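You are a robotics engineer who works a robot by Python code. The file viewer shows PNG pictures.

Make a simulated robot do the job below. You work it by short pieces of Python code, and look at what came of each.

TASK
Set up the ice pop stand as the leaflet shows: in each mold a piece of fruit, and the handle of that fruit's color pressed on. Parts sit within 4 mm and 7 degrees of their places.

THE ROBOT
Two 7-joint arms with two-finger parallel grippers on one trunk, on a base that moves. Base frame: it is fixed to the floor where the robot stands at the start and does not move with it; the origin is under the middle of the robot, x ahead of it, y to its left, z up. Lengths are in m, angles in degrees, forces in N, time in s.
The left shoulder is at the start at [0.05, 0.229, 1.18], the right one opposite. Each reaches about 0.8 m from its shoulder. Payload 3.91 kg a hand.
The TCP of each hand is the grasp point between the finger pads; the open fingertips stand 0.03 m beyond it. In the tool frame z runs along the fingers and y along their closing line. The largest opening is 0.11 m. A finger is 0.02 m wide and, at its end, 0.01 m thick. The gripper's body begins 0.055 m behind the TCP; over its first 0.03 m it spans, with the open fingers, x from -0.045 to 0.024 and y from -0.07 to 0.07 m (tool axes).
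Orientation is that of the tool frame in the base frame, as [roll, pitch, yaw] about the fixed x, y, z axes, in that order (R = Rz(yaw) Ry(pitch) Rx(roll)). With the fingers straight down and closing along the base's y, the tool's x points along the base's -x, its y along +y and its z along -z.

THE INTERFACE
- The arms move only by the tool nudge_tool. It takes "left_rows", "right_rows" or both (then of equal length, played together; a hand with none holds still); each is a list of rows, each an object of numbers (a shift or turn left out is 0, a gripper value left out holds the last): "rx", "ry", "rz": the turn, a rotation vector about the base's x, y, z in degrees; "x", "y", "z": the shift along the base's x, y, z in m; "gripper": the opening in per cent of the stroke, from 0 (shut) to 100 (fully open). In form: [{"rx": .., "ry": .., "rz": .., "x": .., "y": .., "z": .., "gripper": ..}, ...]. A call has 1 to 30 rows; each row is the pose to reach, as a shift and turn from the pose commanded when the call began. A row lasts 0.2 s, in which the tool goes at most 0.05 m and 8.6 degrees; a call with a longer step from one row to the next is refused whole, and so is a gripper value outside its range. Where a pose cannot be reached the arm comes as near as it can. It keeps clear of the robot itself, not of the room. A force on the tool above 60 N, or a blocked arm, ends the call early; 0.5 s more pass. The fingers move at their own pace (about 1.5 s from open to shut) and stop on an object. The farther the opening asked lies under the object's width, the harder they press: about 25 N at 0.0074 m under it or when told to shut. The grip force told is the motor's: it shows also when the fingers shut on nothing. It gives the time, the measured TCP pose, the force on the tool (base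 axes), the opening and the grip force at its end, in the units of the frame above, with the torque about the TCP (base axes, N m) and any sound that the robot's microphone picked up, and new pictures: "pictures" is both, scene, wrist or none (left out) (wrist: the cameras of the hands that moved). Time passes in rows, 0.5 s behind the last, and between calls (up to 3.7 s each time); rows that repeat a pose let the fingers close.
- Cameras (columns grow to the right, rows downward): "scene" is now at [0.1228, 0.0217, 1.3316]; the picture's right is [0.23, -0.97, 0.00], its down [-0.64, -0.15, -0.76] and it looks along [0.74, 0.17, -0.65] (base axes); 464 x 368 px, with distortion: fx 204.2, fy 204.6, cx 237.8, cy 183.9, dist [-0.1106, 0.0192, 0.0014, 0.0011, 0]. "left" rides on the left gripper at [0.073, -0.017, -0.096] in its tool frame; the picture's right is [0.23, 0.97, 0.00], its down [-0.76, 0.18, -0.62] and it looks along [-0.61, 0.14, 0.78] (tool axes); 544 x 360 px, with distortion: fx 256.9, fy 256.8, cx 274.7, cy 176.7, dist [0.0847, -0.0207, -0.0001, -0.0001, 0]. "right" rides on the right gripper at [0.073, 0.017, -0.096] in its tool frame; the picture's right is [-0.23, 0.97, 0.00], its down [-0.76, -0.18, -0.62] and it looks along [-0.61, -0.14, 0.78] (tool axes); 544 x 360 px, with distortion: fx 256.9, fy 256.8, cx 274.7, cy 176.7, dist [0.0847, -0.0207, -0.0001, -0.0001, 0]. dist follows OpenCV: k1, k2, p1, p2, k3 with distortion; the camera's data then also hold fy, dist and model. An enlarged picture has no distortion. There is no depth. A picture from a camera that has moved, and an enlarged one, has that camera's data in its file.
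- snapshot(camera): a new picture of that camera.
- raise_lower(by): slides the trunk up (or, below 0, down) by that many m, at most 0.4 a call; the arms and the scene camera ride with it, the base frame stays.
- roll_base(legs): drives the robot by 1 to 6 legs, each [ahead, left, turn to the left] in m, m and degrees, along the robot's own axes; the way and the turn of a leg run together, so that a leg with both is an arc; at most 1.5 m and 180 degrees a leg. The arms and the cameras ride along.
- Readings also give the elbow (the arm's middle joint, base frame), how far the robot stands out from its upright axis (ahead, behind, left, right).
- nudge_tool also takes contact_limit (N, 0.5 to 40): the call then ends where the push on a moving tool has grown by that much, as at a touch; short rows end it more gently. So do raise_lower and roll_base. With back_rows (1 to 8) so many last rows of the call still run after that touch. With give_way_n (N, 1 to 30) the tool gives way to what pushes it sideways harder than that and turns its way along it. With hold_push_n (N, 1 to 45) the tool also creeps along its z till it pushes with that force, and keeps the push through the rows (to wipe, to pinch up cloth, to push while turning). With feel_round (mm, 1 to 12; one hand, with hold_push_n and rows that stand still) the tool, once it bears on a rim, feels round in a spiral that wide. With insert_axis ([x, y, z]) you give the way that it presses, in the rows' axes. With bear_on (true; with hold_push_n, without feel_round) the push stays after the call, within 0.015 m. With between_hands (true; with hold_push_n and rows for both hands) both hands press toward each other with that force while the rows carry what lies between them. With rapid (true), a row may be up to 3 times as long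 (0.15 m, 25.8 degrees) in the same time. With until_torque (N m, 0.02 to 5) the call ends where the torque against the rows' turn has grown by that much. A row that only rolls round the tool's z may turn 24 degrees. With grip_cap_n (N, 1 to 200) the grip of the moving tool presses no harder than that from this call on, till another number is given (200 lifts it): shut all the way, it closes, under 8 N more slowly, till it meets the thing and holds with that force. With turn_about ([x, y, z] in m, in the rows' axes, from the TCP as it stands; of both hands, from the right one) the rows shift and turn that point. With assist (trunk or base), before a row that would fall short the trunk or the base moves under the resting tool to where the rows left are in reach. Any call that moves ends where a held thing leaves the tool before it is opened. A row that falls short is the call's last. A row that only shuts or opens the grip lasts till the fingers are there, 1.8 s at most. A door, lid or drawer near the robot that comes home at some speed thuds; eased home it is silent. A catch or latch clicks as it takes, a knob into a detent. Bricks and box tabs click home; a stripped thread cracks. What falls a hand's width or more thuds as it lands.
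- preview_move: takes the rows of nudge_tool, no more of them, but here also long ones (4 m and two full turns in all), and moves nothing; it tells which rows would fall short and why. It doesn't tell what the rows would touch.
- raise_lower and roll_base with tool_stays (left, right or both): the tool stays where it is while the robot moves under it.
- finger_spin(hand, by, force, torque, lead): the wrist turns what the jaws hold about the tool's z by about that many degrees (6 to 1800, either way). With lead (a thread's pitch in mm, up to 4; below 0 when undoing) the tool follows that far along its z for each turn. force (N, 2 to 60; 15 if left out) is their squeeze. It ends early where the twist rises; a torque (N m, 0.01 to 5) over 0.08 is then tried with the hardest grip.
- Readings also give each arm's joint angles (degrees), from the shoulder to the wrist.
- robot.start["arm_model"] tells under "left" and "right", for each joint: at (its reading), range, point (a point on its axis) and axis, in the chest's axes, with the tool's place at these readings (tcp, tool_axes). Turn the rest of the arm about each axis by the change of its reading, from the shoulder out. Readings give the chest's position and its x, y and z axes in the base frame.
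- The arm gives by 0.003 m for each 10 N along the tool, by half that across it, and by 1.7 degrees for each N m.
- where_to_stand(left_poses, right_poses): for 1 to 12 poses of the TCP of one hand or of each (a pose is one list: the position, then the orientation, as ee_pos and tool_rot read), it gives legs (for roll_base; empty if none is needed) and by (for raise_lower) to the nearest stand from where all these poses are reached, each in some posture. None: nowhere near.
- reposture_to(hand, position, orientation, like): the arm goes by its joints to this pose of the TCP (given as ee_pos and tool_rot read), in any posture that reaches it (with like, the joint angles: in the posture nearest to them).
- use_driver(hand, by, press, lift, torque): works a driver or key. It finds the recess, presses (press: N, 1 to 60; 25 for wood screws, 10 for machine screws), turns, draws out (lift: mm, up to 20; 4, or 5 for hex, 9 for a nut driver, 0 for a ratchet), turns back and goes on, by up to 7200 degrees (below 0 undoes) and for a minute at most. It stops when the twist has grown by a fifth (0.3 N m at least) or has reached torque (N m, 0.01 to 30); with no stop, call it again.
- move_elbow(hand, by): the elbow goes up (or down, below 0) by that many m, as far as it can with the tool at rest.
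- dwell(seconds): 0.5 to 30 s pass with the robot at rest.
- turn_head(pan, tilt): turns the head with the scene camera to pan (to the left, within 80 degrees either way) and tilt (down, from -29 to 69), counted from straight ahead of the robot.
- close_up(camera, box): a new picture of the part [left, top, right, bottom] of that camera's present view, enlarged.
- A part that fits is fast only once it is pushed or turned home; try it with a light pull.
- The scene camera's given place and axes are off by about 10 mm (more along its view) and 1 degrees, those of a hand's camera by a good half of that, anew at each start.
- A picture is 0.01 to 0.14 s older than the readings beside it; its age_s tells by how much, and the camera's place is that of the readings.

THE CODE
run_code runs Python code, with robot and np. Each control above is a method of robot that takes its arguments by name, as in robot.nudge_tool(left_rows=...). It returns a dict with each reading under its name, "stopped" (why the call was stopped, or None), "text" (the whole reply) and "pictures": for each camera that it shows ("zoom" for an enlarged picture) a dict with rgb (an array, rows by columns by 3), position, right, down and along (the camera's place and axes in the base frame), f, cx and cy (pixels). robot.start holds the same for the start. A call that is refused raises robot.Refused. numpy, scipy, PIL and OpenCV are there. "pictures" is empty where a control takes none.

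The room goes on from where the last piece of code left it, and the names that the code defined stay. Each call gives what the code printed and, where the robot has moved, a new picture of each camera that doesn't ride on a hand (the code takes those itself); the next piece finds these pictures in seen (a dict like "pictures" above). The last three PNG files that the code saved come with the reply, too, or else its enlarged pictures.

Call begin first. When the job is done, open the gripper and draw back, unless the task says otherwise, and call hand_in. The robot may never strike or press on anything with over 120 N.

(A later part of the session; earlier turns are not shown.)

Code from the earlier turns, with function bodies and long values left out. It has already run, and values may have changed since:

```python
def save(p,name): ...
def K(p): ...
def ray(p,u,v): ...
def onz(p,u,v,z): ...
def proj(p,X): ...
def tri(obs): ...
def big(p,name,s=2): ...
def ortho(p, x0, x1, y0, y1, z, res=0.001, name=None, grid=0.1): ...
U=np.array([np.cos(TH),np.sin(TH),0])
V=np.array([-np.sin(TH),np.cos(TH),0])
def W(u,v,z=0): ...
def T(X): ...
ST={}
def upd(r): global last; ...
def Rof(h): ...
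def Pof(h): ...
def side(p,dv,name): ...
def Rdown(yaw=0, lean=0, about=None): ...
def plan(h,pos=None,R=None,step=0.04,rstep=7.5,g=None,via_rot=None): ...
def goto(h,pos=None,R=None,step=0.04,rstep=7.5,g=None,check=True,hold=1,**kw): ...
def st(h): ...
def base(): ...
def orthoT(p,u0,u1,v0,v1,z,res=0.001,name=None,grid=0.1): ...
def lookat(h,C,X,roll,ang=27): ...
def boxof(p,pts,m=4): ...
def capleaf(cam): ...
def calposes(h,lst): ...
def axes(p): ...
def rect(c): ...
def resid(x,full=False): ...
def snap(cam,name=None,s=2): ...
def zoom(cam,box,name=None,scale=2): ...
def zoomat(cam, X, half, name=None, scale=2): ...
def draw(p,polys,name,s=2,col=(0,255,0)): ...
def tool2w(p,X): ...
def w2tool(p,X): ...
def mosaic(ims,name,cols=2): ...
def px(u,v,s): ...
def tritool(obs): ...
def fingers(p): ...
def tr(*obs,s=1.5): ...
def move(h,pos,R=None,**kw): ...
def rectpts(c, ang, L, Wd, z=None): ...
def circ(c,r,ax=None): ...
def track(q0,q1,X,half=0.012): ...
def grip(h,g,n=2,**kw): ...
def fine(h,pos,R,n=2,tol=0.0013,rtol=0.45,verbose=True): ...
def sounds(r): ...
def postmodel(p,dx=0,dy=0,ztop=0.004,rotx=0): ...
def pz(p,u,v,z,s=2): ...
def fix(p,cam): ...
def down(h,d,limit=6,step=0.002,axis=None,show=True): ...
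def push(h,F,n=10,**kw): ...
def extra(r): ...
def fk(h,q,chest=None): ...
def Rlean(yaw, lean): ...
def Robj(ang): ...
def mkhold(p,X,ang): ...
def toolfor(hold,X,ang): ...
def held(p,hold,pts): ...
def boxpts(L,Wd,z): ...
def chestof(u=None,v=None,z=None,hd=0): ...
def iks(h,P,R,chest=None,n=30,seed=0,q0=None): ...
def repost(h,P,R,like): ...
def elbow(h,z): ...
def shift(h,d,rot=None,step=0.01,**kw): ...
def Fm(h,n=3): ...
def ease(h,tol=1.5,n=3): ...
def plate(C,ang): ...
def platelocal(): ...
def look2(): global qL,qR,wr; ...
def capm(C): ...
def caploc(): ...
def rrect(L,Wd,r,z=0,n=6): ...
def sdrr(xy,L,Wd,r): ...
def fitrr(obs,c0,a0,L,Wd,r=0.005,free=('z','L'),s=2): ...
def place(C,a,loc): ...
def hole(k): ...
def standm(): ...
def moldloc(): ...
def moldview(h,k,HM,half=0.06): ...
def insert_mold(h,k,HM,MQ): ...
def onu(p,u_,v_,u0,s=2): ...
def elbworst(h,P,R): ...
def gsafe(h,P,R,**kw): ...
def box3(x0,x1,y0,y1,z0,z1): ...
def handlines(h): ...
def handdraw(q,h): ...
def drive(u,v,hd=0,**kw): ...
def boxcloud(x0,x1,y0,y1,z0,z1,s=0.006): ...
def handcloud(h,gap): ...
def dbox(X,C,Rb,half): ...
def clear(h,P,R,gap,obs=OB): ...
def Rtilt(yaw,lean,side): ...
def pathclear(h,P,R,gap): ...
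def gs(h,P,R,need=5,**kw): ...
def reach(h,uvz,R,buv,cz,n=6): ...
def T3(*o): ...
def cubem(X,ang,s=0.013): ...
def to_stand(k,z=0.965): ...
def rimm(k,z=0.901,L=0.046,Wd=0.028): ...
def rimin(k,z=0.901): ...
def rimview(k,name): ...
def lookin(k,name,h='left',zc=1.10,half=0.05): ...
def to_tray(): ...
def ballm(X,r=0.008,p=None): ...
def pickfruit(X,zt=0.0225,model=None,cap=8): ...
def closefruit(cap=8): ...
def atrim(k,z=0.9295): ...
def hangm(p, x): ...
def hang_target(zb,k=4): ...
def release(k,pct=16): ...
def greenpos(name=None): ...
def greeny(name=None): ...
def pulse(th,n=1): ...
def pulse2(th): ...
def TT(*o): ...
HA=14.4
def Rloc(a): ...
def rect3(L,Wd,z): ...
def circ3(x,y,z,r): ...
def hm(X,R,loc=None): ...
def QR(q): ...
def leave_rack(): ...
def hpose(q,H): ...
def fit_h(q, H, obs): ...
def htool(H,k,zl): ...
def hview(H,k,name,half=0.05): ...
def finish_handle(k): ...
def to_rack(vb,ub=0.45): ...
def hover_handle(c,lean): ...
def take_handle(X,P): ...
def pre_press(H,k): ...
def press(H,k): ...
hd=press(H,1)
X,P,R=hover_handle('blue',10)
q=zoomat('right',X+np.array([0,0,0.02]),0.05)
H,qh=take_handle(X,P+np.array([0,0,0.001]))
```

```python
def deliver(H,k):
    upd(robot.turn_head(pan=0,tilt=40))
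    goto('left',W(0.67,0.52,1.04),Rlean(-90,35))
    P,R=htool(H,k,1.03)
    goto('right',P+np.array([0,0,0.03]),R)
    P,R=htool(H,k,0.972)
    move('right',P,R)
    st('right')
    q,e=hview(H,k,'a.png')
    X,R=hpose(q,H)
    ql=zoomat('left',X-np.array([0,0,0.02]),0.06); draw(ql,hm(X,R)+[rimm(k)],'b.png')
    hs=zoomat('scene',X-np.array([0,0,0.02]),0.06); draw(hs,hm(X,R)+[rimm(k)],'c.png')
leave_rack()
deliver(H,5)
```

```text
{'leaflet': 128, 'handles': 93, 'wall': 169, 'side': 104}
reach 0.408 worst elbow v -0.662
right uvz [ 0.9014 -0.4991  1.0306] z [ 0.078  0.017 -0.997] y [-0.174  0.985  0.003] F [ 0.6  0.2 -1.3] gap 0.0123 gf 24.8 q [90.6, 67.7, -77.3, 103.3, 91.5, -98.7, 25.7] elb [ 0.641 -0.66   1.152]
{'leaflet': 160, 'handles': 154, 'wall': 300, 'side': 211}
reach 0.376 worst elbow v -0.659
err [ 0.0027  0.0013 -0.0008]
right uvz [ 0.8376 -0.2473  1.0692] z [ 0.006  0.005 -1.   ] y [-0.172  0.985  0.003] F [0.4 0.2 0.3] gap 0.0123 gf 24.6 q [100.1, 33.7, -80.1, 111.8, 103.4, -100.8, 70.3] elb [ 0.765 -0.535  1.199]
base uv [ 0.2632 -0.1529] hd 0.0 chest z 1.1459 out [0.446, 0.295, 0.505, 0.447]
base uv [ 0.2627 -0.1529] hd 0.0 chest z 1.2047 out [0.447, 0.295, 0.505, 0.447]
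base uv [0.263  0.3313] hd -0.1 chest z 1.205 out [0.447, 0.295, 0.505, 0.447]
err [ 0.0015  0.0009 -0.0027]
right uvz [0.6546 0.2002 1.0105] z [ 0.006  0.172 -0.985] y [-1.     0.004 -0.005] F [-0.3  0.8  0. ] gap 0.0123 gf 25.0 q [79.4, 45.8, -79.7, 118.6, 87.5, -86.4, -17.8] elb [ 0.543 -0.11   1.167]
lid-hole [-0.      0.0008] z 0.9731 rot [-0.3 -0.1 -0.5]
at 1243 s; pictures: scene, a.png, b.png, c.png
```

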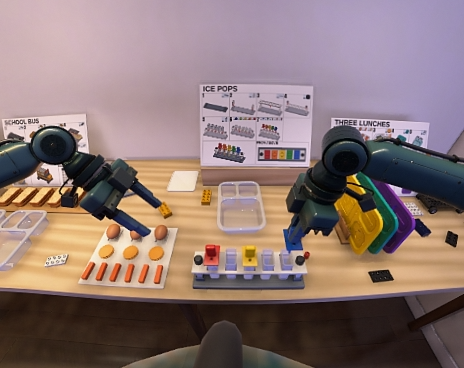

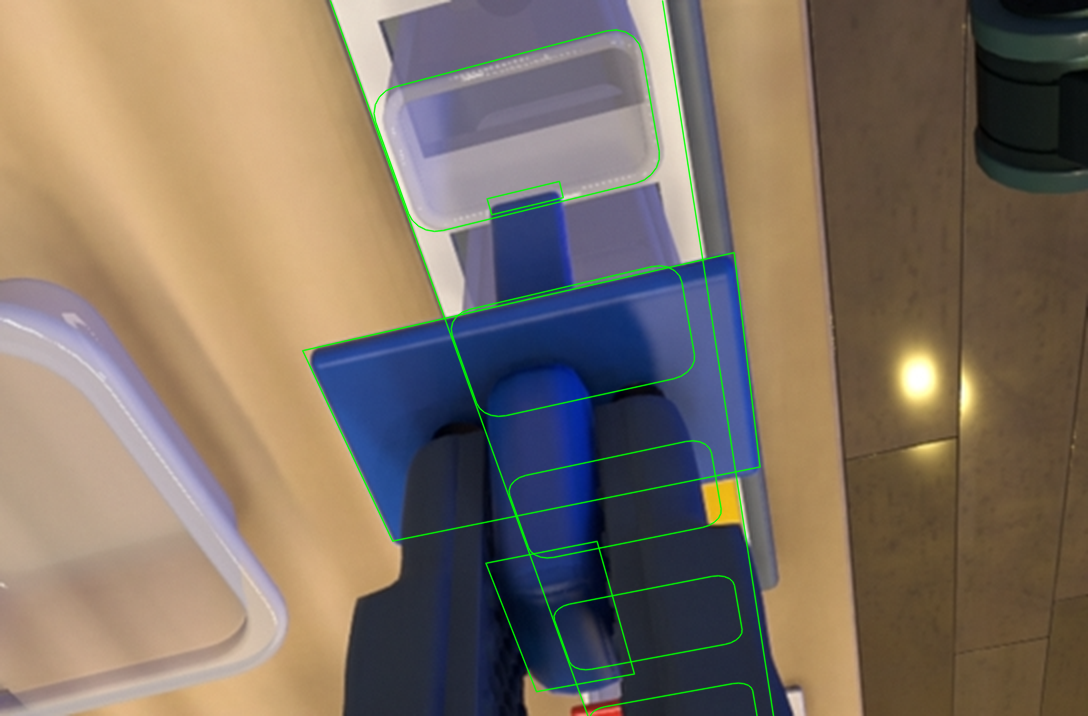

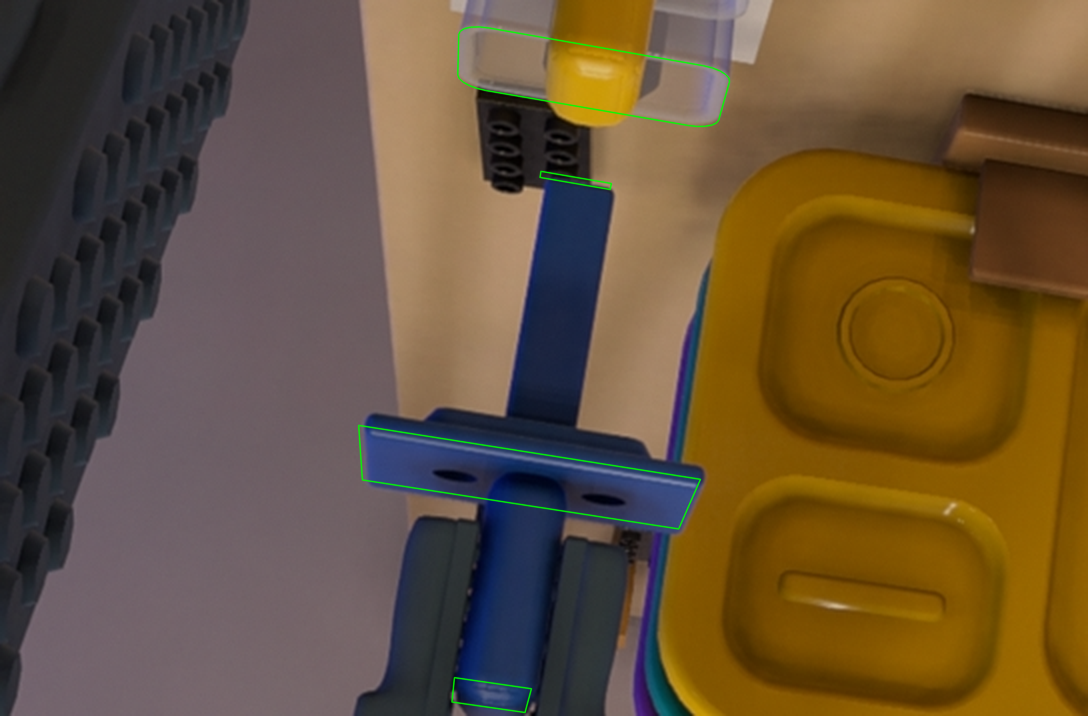

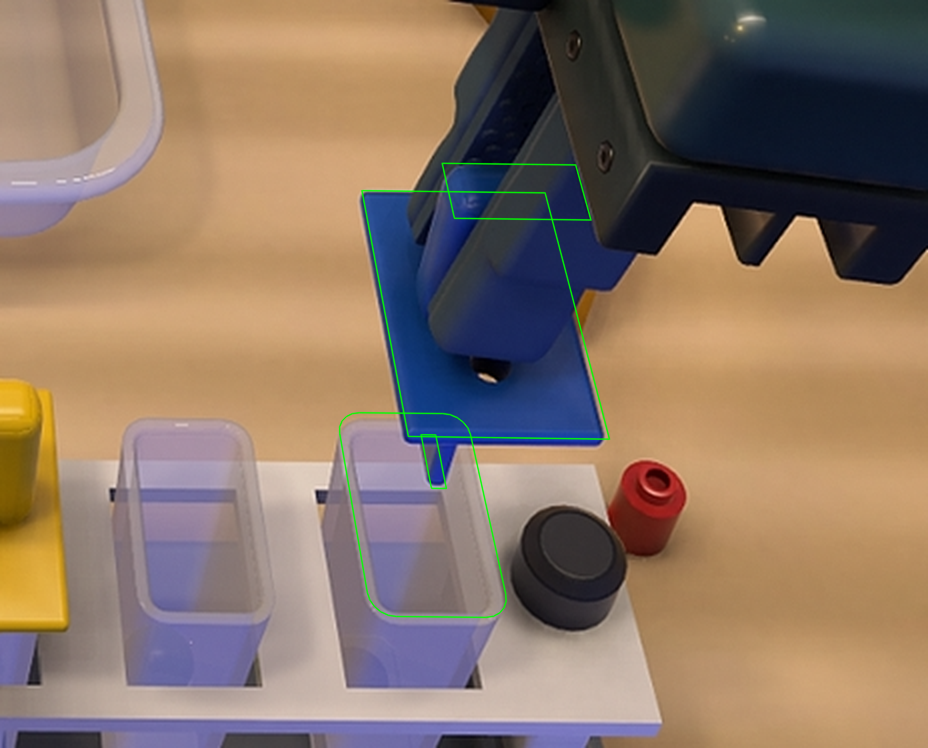

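```python
shift('right',-0.0007*V-0.0004*U)
e=pre_press(H,5)
```

```text
lid-hole [-0.0016  0.0007] z 0.9732 rot [-0.1 -0.1 -0.4]
down: None [0.6522 0.1998 0.9527] F [-0.2 -0.4  0.4] M [-0.03 -0.01  0.01] []
lid-hole [-0.0035 -0.0005] z 0.9148 rot [-0.2 -0.2 -0.4]
at 1248 s; pictures: scene, a.png, b.png, c.png
```

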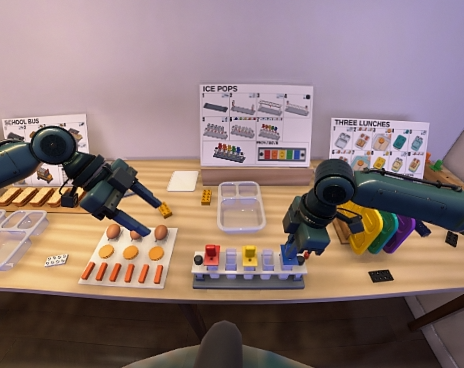

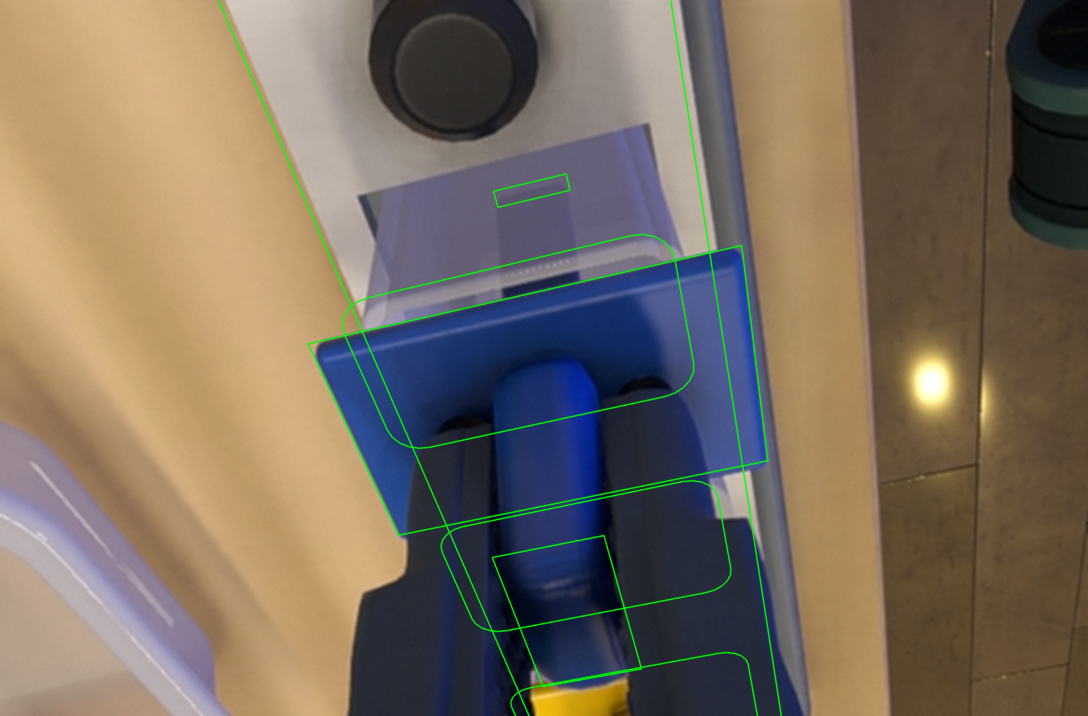

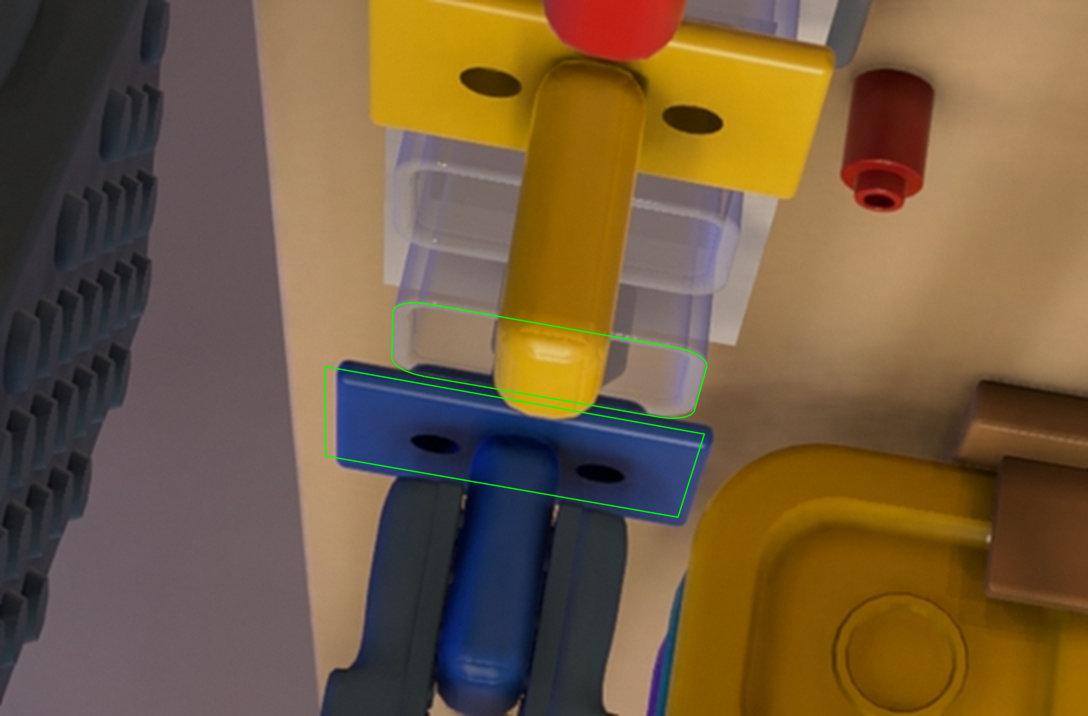

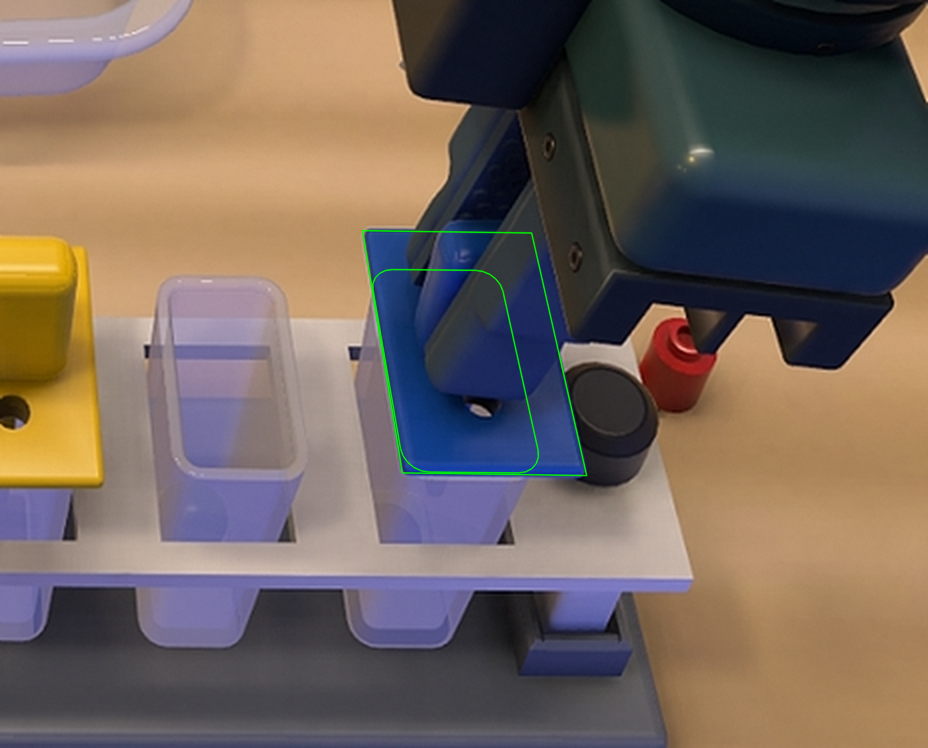

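```python
shift('right',0.0018*U+0.0003*V)
q,e=hview(H,5,'a.png')
if abs(e[0])<0.0028 and abs(e[1])<0.0022:
    hd=press(H,5)
    if hd=='snap':
        finish_handle(5)
        shift('right',np.array([0,0,0.06]),step=0.02)
        goto('right',W(0.645,0.25,1.11),Rdown(10))
hs=zoomat('scene',hole(3)+np.array([0,0,0.02]),0.13,'b.png')
ql=zoomat('left',hole(5)+np.array([0,0,0.03]),0.05,'c.png')
```

```text
lid-hole [-0.0009  0.0001] z 0.9155 rot [-0.2 -0.1 -0.4]
down: stopped in row 15 (right hand): the force on the tool changed by as much as was asked; the commanded pose now lies on the row's line, as far along as the tool got [0.6538 0.2001 0.9399] F [ 0.9 -0.6  0.8] M [ 0.03  0.02 -0.04] ['heard: snap']
heard snap
lid-hole [-0.0008  0.001 ] z 0.9021 rot [-0.2 -0.  -0.5]
right uvz [0.6538 0.2001 0.9399] z [ 0.006  0.172 -0.985] y [-1.     0.004 -0.005] F [ 0.9 -0.6  0.8] gap 0.0123 gf 24.8 q [71.6, 45.6, -83.9, 116.5, 78.4, -79.9, -19.8] elb [ 0.535 -0.108  1.137]
push: None [0.654  0.2003 0.9397] F [-1.2 -0.9  9.5] M [-0.03  0.08  0.02] gap 0.0123
    ['stops so far: 3']
sank 0.0002 None [-1.1, -1.0, 9.5]
 ease F [ 0.1 -0.4  9.1] [0.654  0.2003 0.9397]
 ease F [ 0.6 -0.1  5.1] [0.654  0.1999 0.9397]
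 ease F [-0.6  0.1  0. ] [0.6539 0.2    0.9399]
right uvz [0.6539 0.2    0.9399] z [ 0.006  0.175 -0.984] y [-1.     0.004 -0.005] F [-0.6  0.1  0. ] gap 0.0123 gf 25.0 q [71.5, 45.6, -83.8, 116.5, 78.4, -79.9, -19.8] elb [ 0.536 -0.109  1.136]
gap 0.0295 gf 0.1 F [-0.5  0.4  0.8]
down: None [0.6571 0.1999 0.986 ] F [0.2 0.1 0.5] M [-0.   -0.01  0.01] []
right uvz [0.6571 0.1999 0.986 ] z [ 0.005  0.17  -0.985] y [-1.     0.001 -0.005] F [0.2 0.1 0.5] gap 0.0295 gf 0.2 q [75.7, 45.8, -80.2, 118.0, 83.9, -84.6, -18.9] elb [ 0.54  -0.109  1.154]
err [-0.0011  0.0009  0.003 ]
at 1264 s; pictures: scene, a.png, b.png, c.png
```

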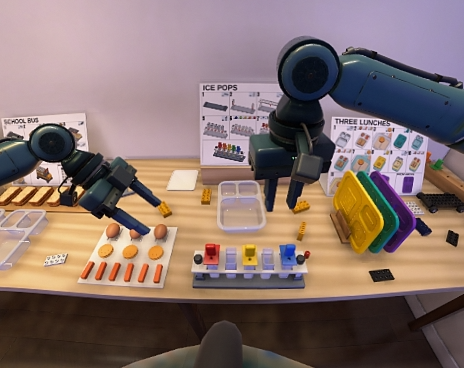

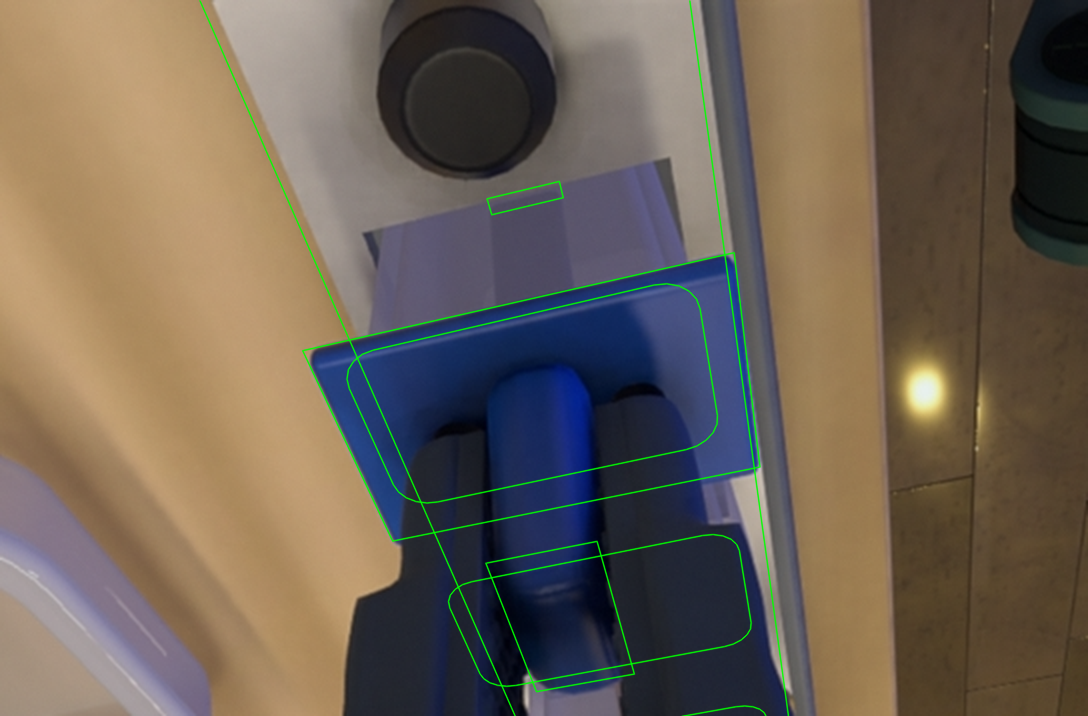

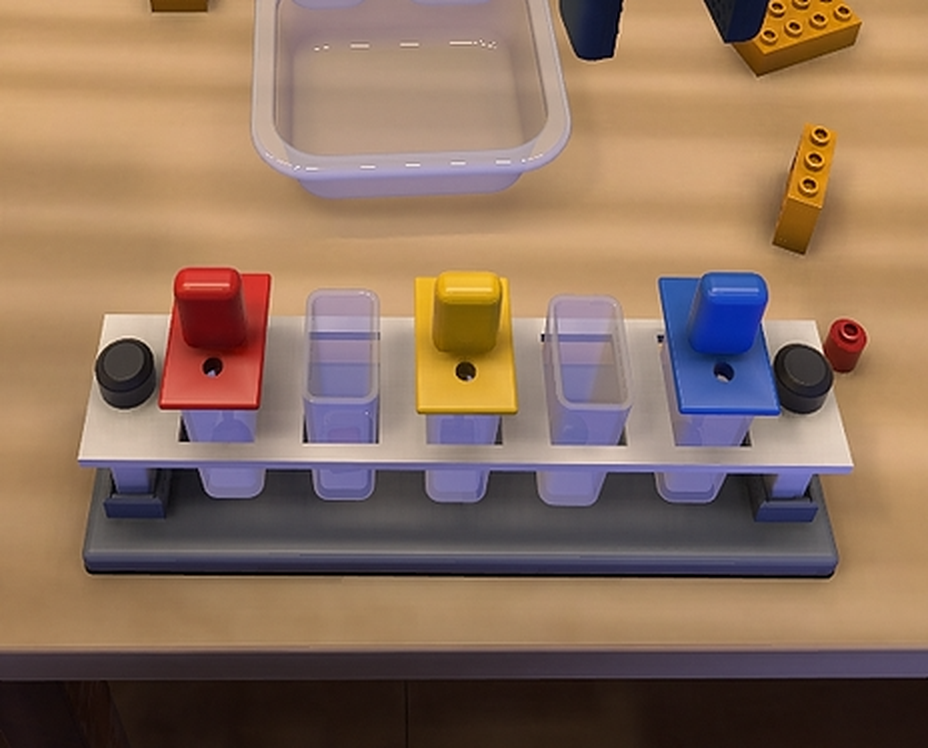

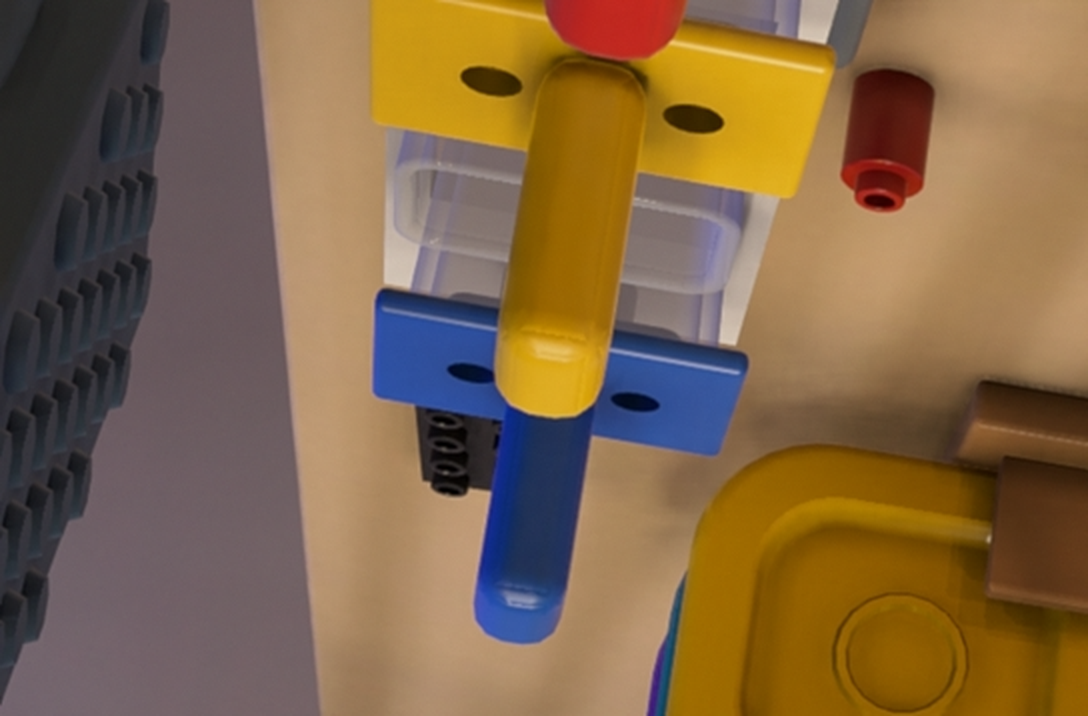

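```python
to_rack(-0.18)
upd(robot.turn_head(pan=-30,tilt=32))
X,P,R=hover_handle('green',20); print(T(P))
gs('right',W(0.94,-0.50,1.02),Rlean(10,5))
gs('right',W(1.02,-0.60,0.99),Rlean(HA,12))
gs('right',P+np.array([0,0,0.065]),R)
move('right',P+np.array([0,0,0.036]),R)
q=zoomat('right',X+np.array([0,0,0.02]),0.05)
draw(q,hm(X,Rloc(HA-90))[:2],'a.png')
print(w2tool(q,X)); st('right')
```

```text
base uv [ 0.2821 -0.1899] hd 0.2 chest z 1.2026 out [0.449, 0.295, 0.508, 0.427]
base uv [ 0.4493 -0.1784] hd -0.3 chest z 1.1414 out [0.449, 0.295, 0.508, 0.427]
left uvz [0.8386 0.0042 1.0966] z [-0. -0. -1.] y [ 0.869  0.495 -0.   ] F [ 1.3 -0.4 -0.8] gap 0.0667 gf 0.1 q [104.7, 47.6, -79.6, 112.8, 107.9, -105.4, 8.5] elb [0.717 0.265 1.2  ]
[ 1.0991 -0.5869  0.8988]
{'leaflet': 122, 'handles': 134, 'wall': 262, 'side': 210}
reach 0.44 worst elbow v -0.665
err [ 0.0005 -0.0019 -0.0029]
right uvz [ 0.9405 -0.5019  1.0171] z [ 0.082  0.016 -0.996] y [-0.172  0.985  0.002] F [-0.1  0.2 -0.1] gap 0.0295 gf 0.0 q [92.8, 58.7, -81.2, 94.9, 90.3, -96.6, 26.1] elb [ 0.675 -0.663  1.149]
{'leaflet': 112, 'handles': 75, 'wall': 188, 'side': 106}
reach 0.525 worst elbow v -0.665
err [-0.002  0.002  0.003]
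right uvz [ 1.018 -0.598  0.993] z [ 0.204  0.048 -0.978] y [-0.254  0.967 -0.005] F [-0.4 -0.5 -0.5] gap 0.0295 gf 0.2 q [88.6, 56.4, -79.3, 70.1, 86.1, -86.5, -1.7] elb [ 0.689 -0.656  1.137]
{'leaflet': 91, 'handles': 48, 'wall': 119, 'side': 108}
reach 0.571 worst elbow v -0.658
right uvz [ 1.1011 -0.5857  0.9635] z [ 0.327  0.089 -0.941] y [-0.25   0.968  0.005] F [-1.   0.4 -0.2] gap 0.0295 gf 0.0 q [86.2, 43.3, -79.2, 48.3, 86.3, -74.8, -10.5] elb [ 0.738 -0.606  1.119]
[0.0199 0.0005 0.0687]
right uvz [ 1.0995 -0.5885  0.9345] z [ 0.327  0.089 -0.941] y [-0.249  0.969  0.005] F [-0.1  0.2 -0.1] gap 0.0295 gf 0.0 q [82.9, 43.5, -78.7, 48.4, 85.9, -71.8, -10.9] elb [ 0.737 -0.608  1.11 ]
at 1283 s; pictures: scene, a.png
```

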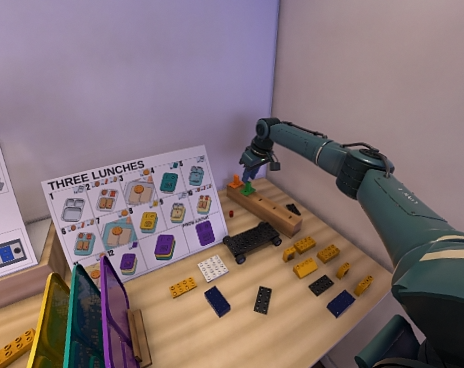

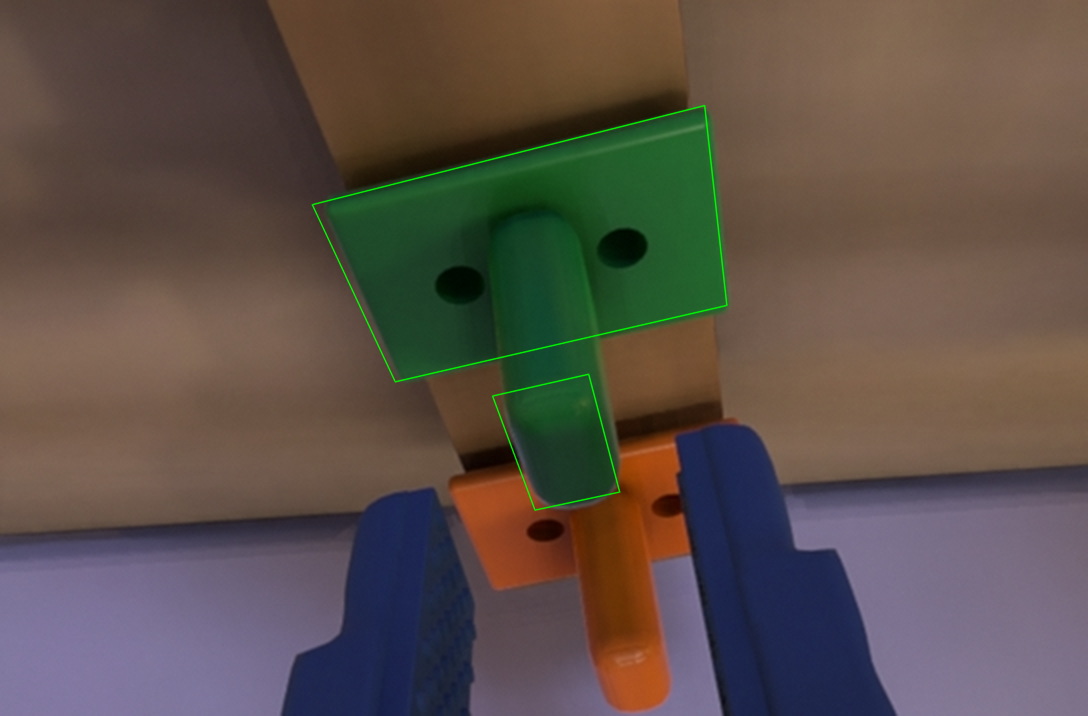

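```python
shift('right',0.001*V)
H,qh=take_handle(X,P+np.array([0,0,0.0005]))
print(H[0])
```

```text
down: None [ 1.1016 -0.5875  0.9005] F [0.1 0.1 0. ] M [-0.02 -0.03  0.02] []
[0.0092 0.0008 0.0375]
gap 0.0121 gf 24.6 F [-0.5  0.4 -0.4]
right uvz [ 1.1013 -0.5879  0.9006] z [ 0.329  0.089 -0.94 ] y [-0.249  0.969  0.005] F [-0.5  0.4 -0.4] gap 0.0121 gf 24.6 q [79.2, 42.3, -78.1, 46.4, 85.5, -68.3, -12.2] elb [ 0.737 -0.603  1.095]
down: None [ 1.1016 -0.5885  0.9673] F [ 0.3  0.4 -0.5] M [-0.02 -0.02 -0.01] []
right uvz [ 1.1016 -0.5885  0.9673] z [ 0.328  0.085 -0.941] y [-0.252  0.968  0.   ] F [ 0.3  0.4 -0.5] gap 0.0121 gf 24.9 q [86.5, 43.3, -79.0, 48.1, 85.9, -75.4, -10.7] elb [ 0.737 -0.606  1.126]
[0.009  0.     0.0376]
at 1293 s; pictures: scene, a.png, b.png, c.png
```

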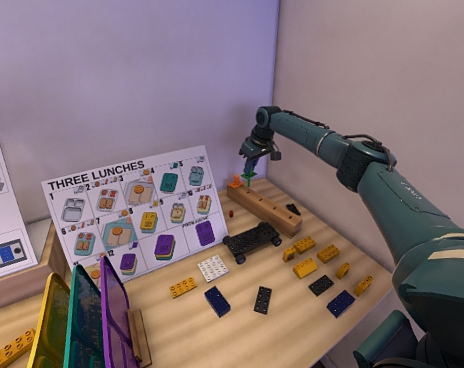

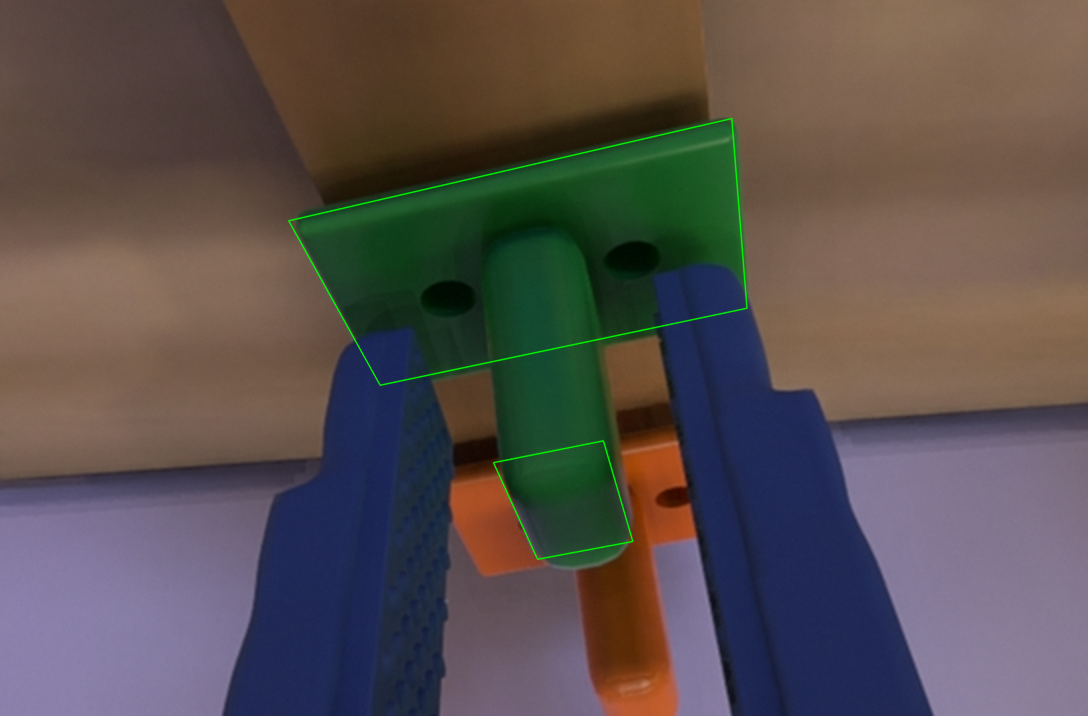

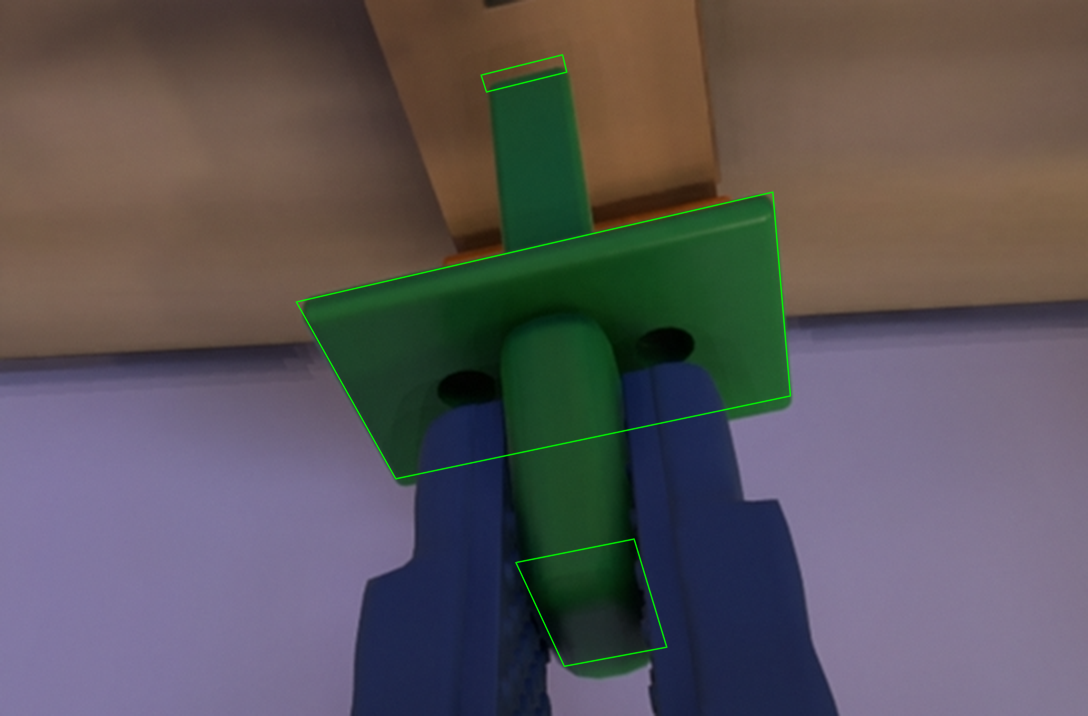

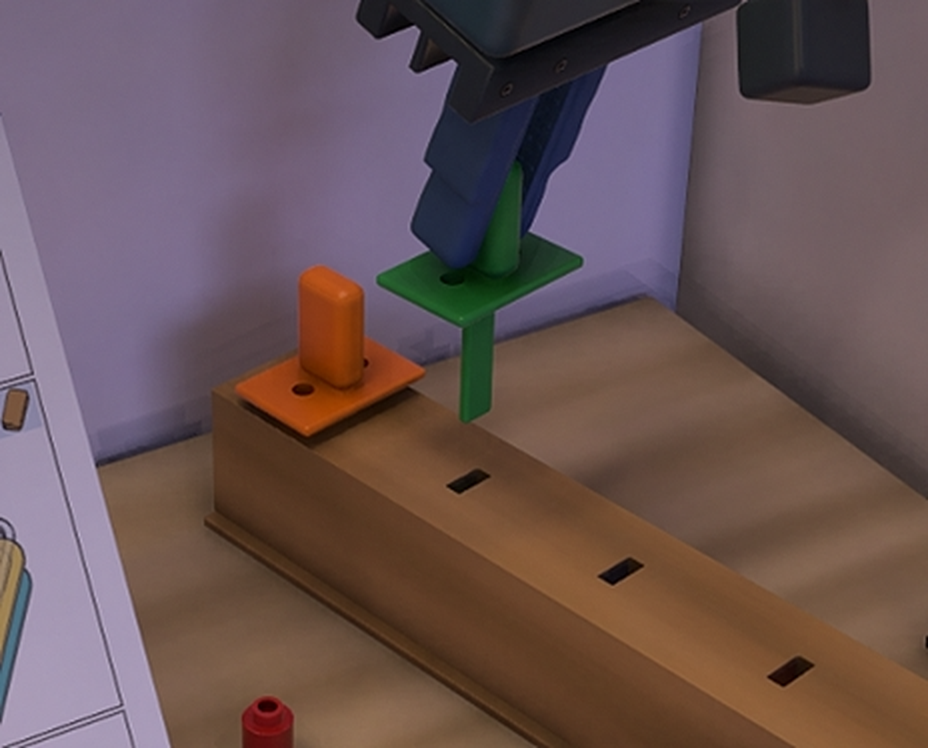

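```python
H=(H[0]+np.array([-0.0006,0,-0.0003]),H[1])
def leave_far(vb=0.30):
    shift('right',np.array([0,0,0.025]),step=0.02)
    gs('right',W(1.02,-0.60,1.02),Rlean(HA,15),need=-99)
    gs('right',W(0.94,-0.49,1.05),Rlean(10,10),need=-99)
    b=T(np.array([*ST['robot x, y, heading'][:2],0]))
    gs('right',W(b[0]+0.40,b[1]-0.12,1.08),Rlean(10,5),need=-99)
    drive(0.25,b[1],0)
    upd(robot.raise_lower(by=1.205-ST['chest position'][2])); base()
    drive(0.25,vb,0)
leave_far(0.31)
deliver(H,4)
```

```text
{'leaflet': 94, 'handles': 76, 'wall': 118, 'side': 104}
reach 0.517 worst elbow v -0.663
right uvz [ 1.0195 -0.6018  1.0206] z [ 0.251  0.064 -0.966] y [-0.249  0.969  0.   ] F [-0.2 -0.4 -0.2] gap 0.0121 gf 25.5 q [89.7, 57.7, -77.2, 71.1, 86.2, -86.8, -1.5] elb [ 0.683 -0.659  1.147]
{'leaflet': 124, 'handles': 105, 'wall': 192, 'side': 102}
reach 0.428 worst elbow v -0.67
right uvz [ 0.9393 -0.4889  1.0519] z [ 0.171  0.028 -0.985] y [-0.173  0.985 -0.002] F [-0.4 -0.9  0.2] gap 0.0121 gf 24.8 q [91.9, 59.0, -74.7, 98.6, 88.5, -97.9, 29.0] elb [ 0.674 -0.667  1.153]
{'leaflet': 134, 'handles': 171, 'wall': 268, 'side': 220}
reach 0.378 worst elbow v -0.667
right uvz [ 0.8557 -0.2954  1.0791] z [ 0.083  0.021 -0.996] y [-0.171  0.985  0.007] F [ 0.4 -1.  -0.2] gap 0.0121 gf 25.1 q [100.1, 36.6, -77.3, 111.0, 100.1, -102.0, 66.2] elb [ 0.756 -0.577  1.19 ]
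base uv [ 0.2573 -0.1779] hd 0.1 chest z 1.1387 out [0.448, 0.295, 0.508, 0.462]
base uv [ 0.256  -0.1807] hd 0.0 chest z 1.2039 out [0.449, 0.295, 0.508, 0.462]
base uv [0.2541 0.2896] hd -0.9 chest z 1.2037 out [0.449, 0.295, 0.507, 0.462]
right uvz [0.656  0.2439 1.0117] z [-0.012  0.342 -0.94 ] y [-1.    -0.013  0.008] F [ 0.2 -0.3 -0.4] gap 0.0121 gf 24.6 q [74.9, 34.5, -76.4, 111.4, 86.5, -80.0, -17.0] elb [ 0.553 -0.101  1.145]
lid-hole [-0.0014  0.0013] z 0.9722 rot [0.1 0.2 0.2]
at 1316 s; pictures: scene, a.png, b.png, c.png
```

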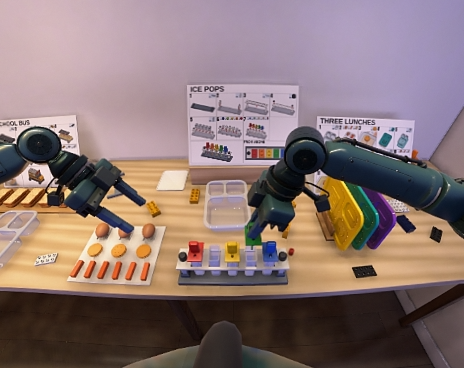

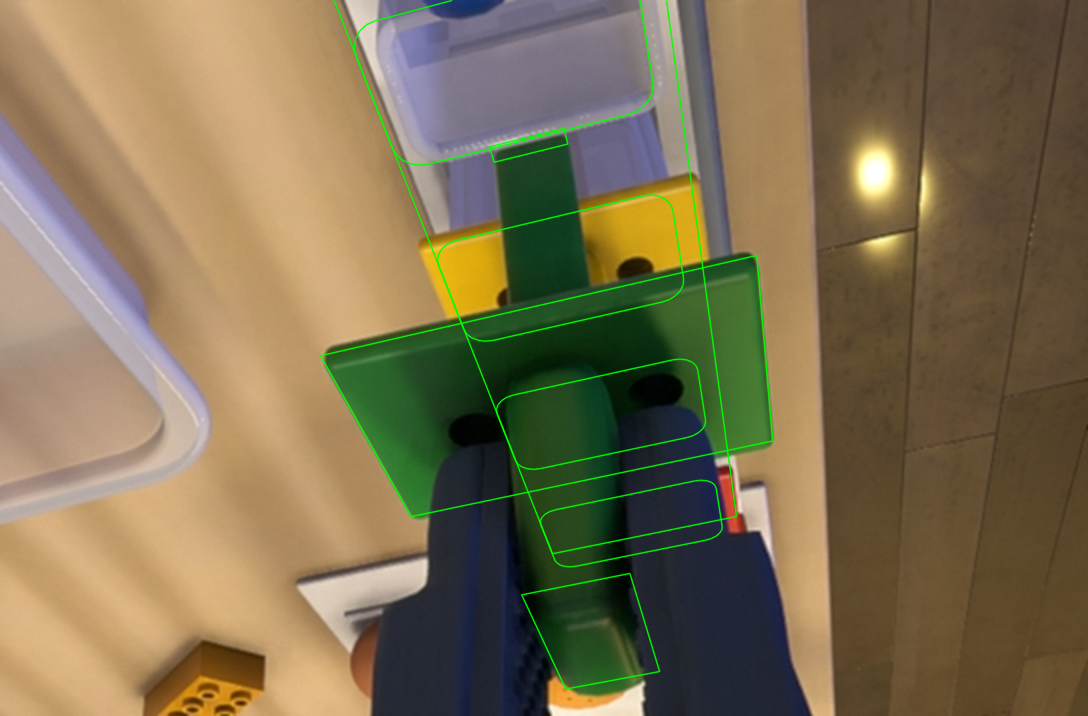

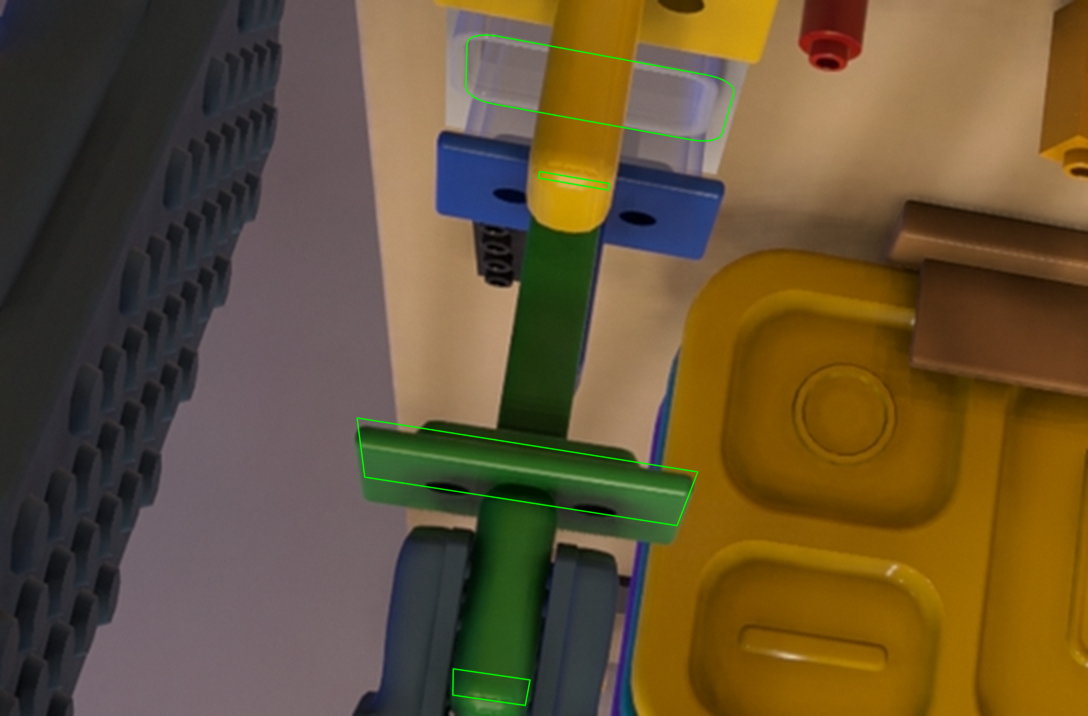

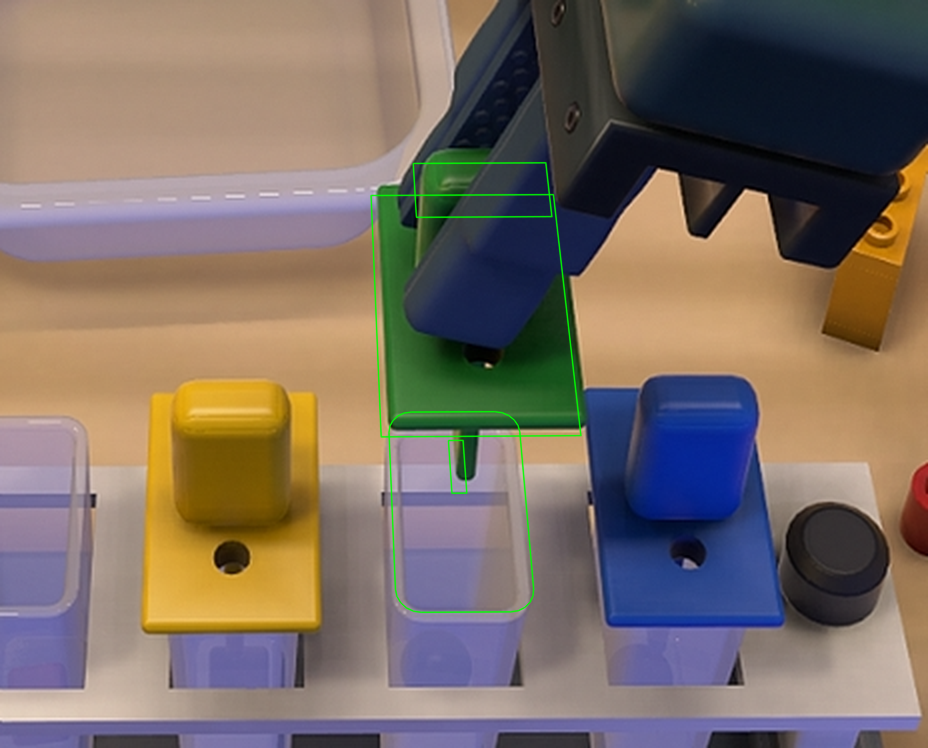

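```python
shift('right',0.0006*V)
e=pre_press(H,4)
st('right')
```

```text
lid-hole [-0.0014  0.0011] z 0.9721 rot [0.1 0.2 0.2]
down: None [0.6555 0.2442 0.9516] F [ 0.6 -1.3 -0.8] M [-0.03 -0.03 -0.01] []
lid-hole [0.001  0.0039] z 0.9135 rot [0.2 0.3 0.1]
right uvz [0.6555 0.2442 0.9516] z [-0.013  0.342 -0.94 ] y [-1.    -0.012  0.01 ] F [ 0.6 -1.3 -0.8] gap 0.0121 gf 25.0 q [69.6, 34.3, -81.1, 108.9, 80.3, -73.9, -19.4] elb [ 0.548 -0.099  1.122]
at 1321 s; pictures: scene, a.png, b.png, c.png
```

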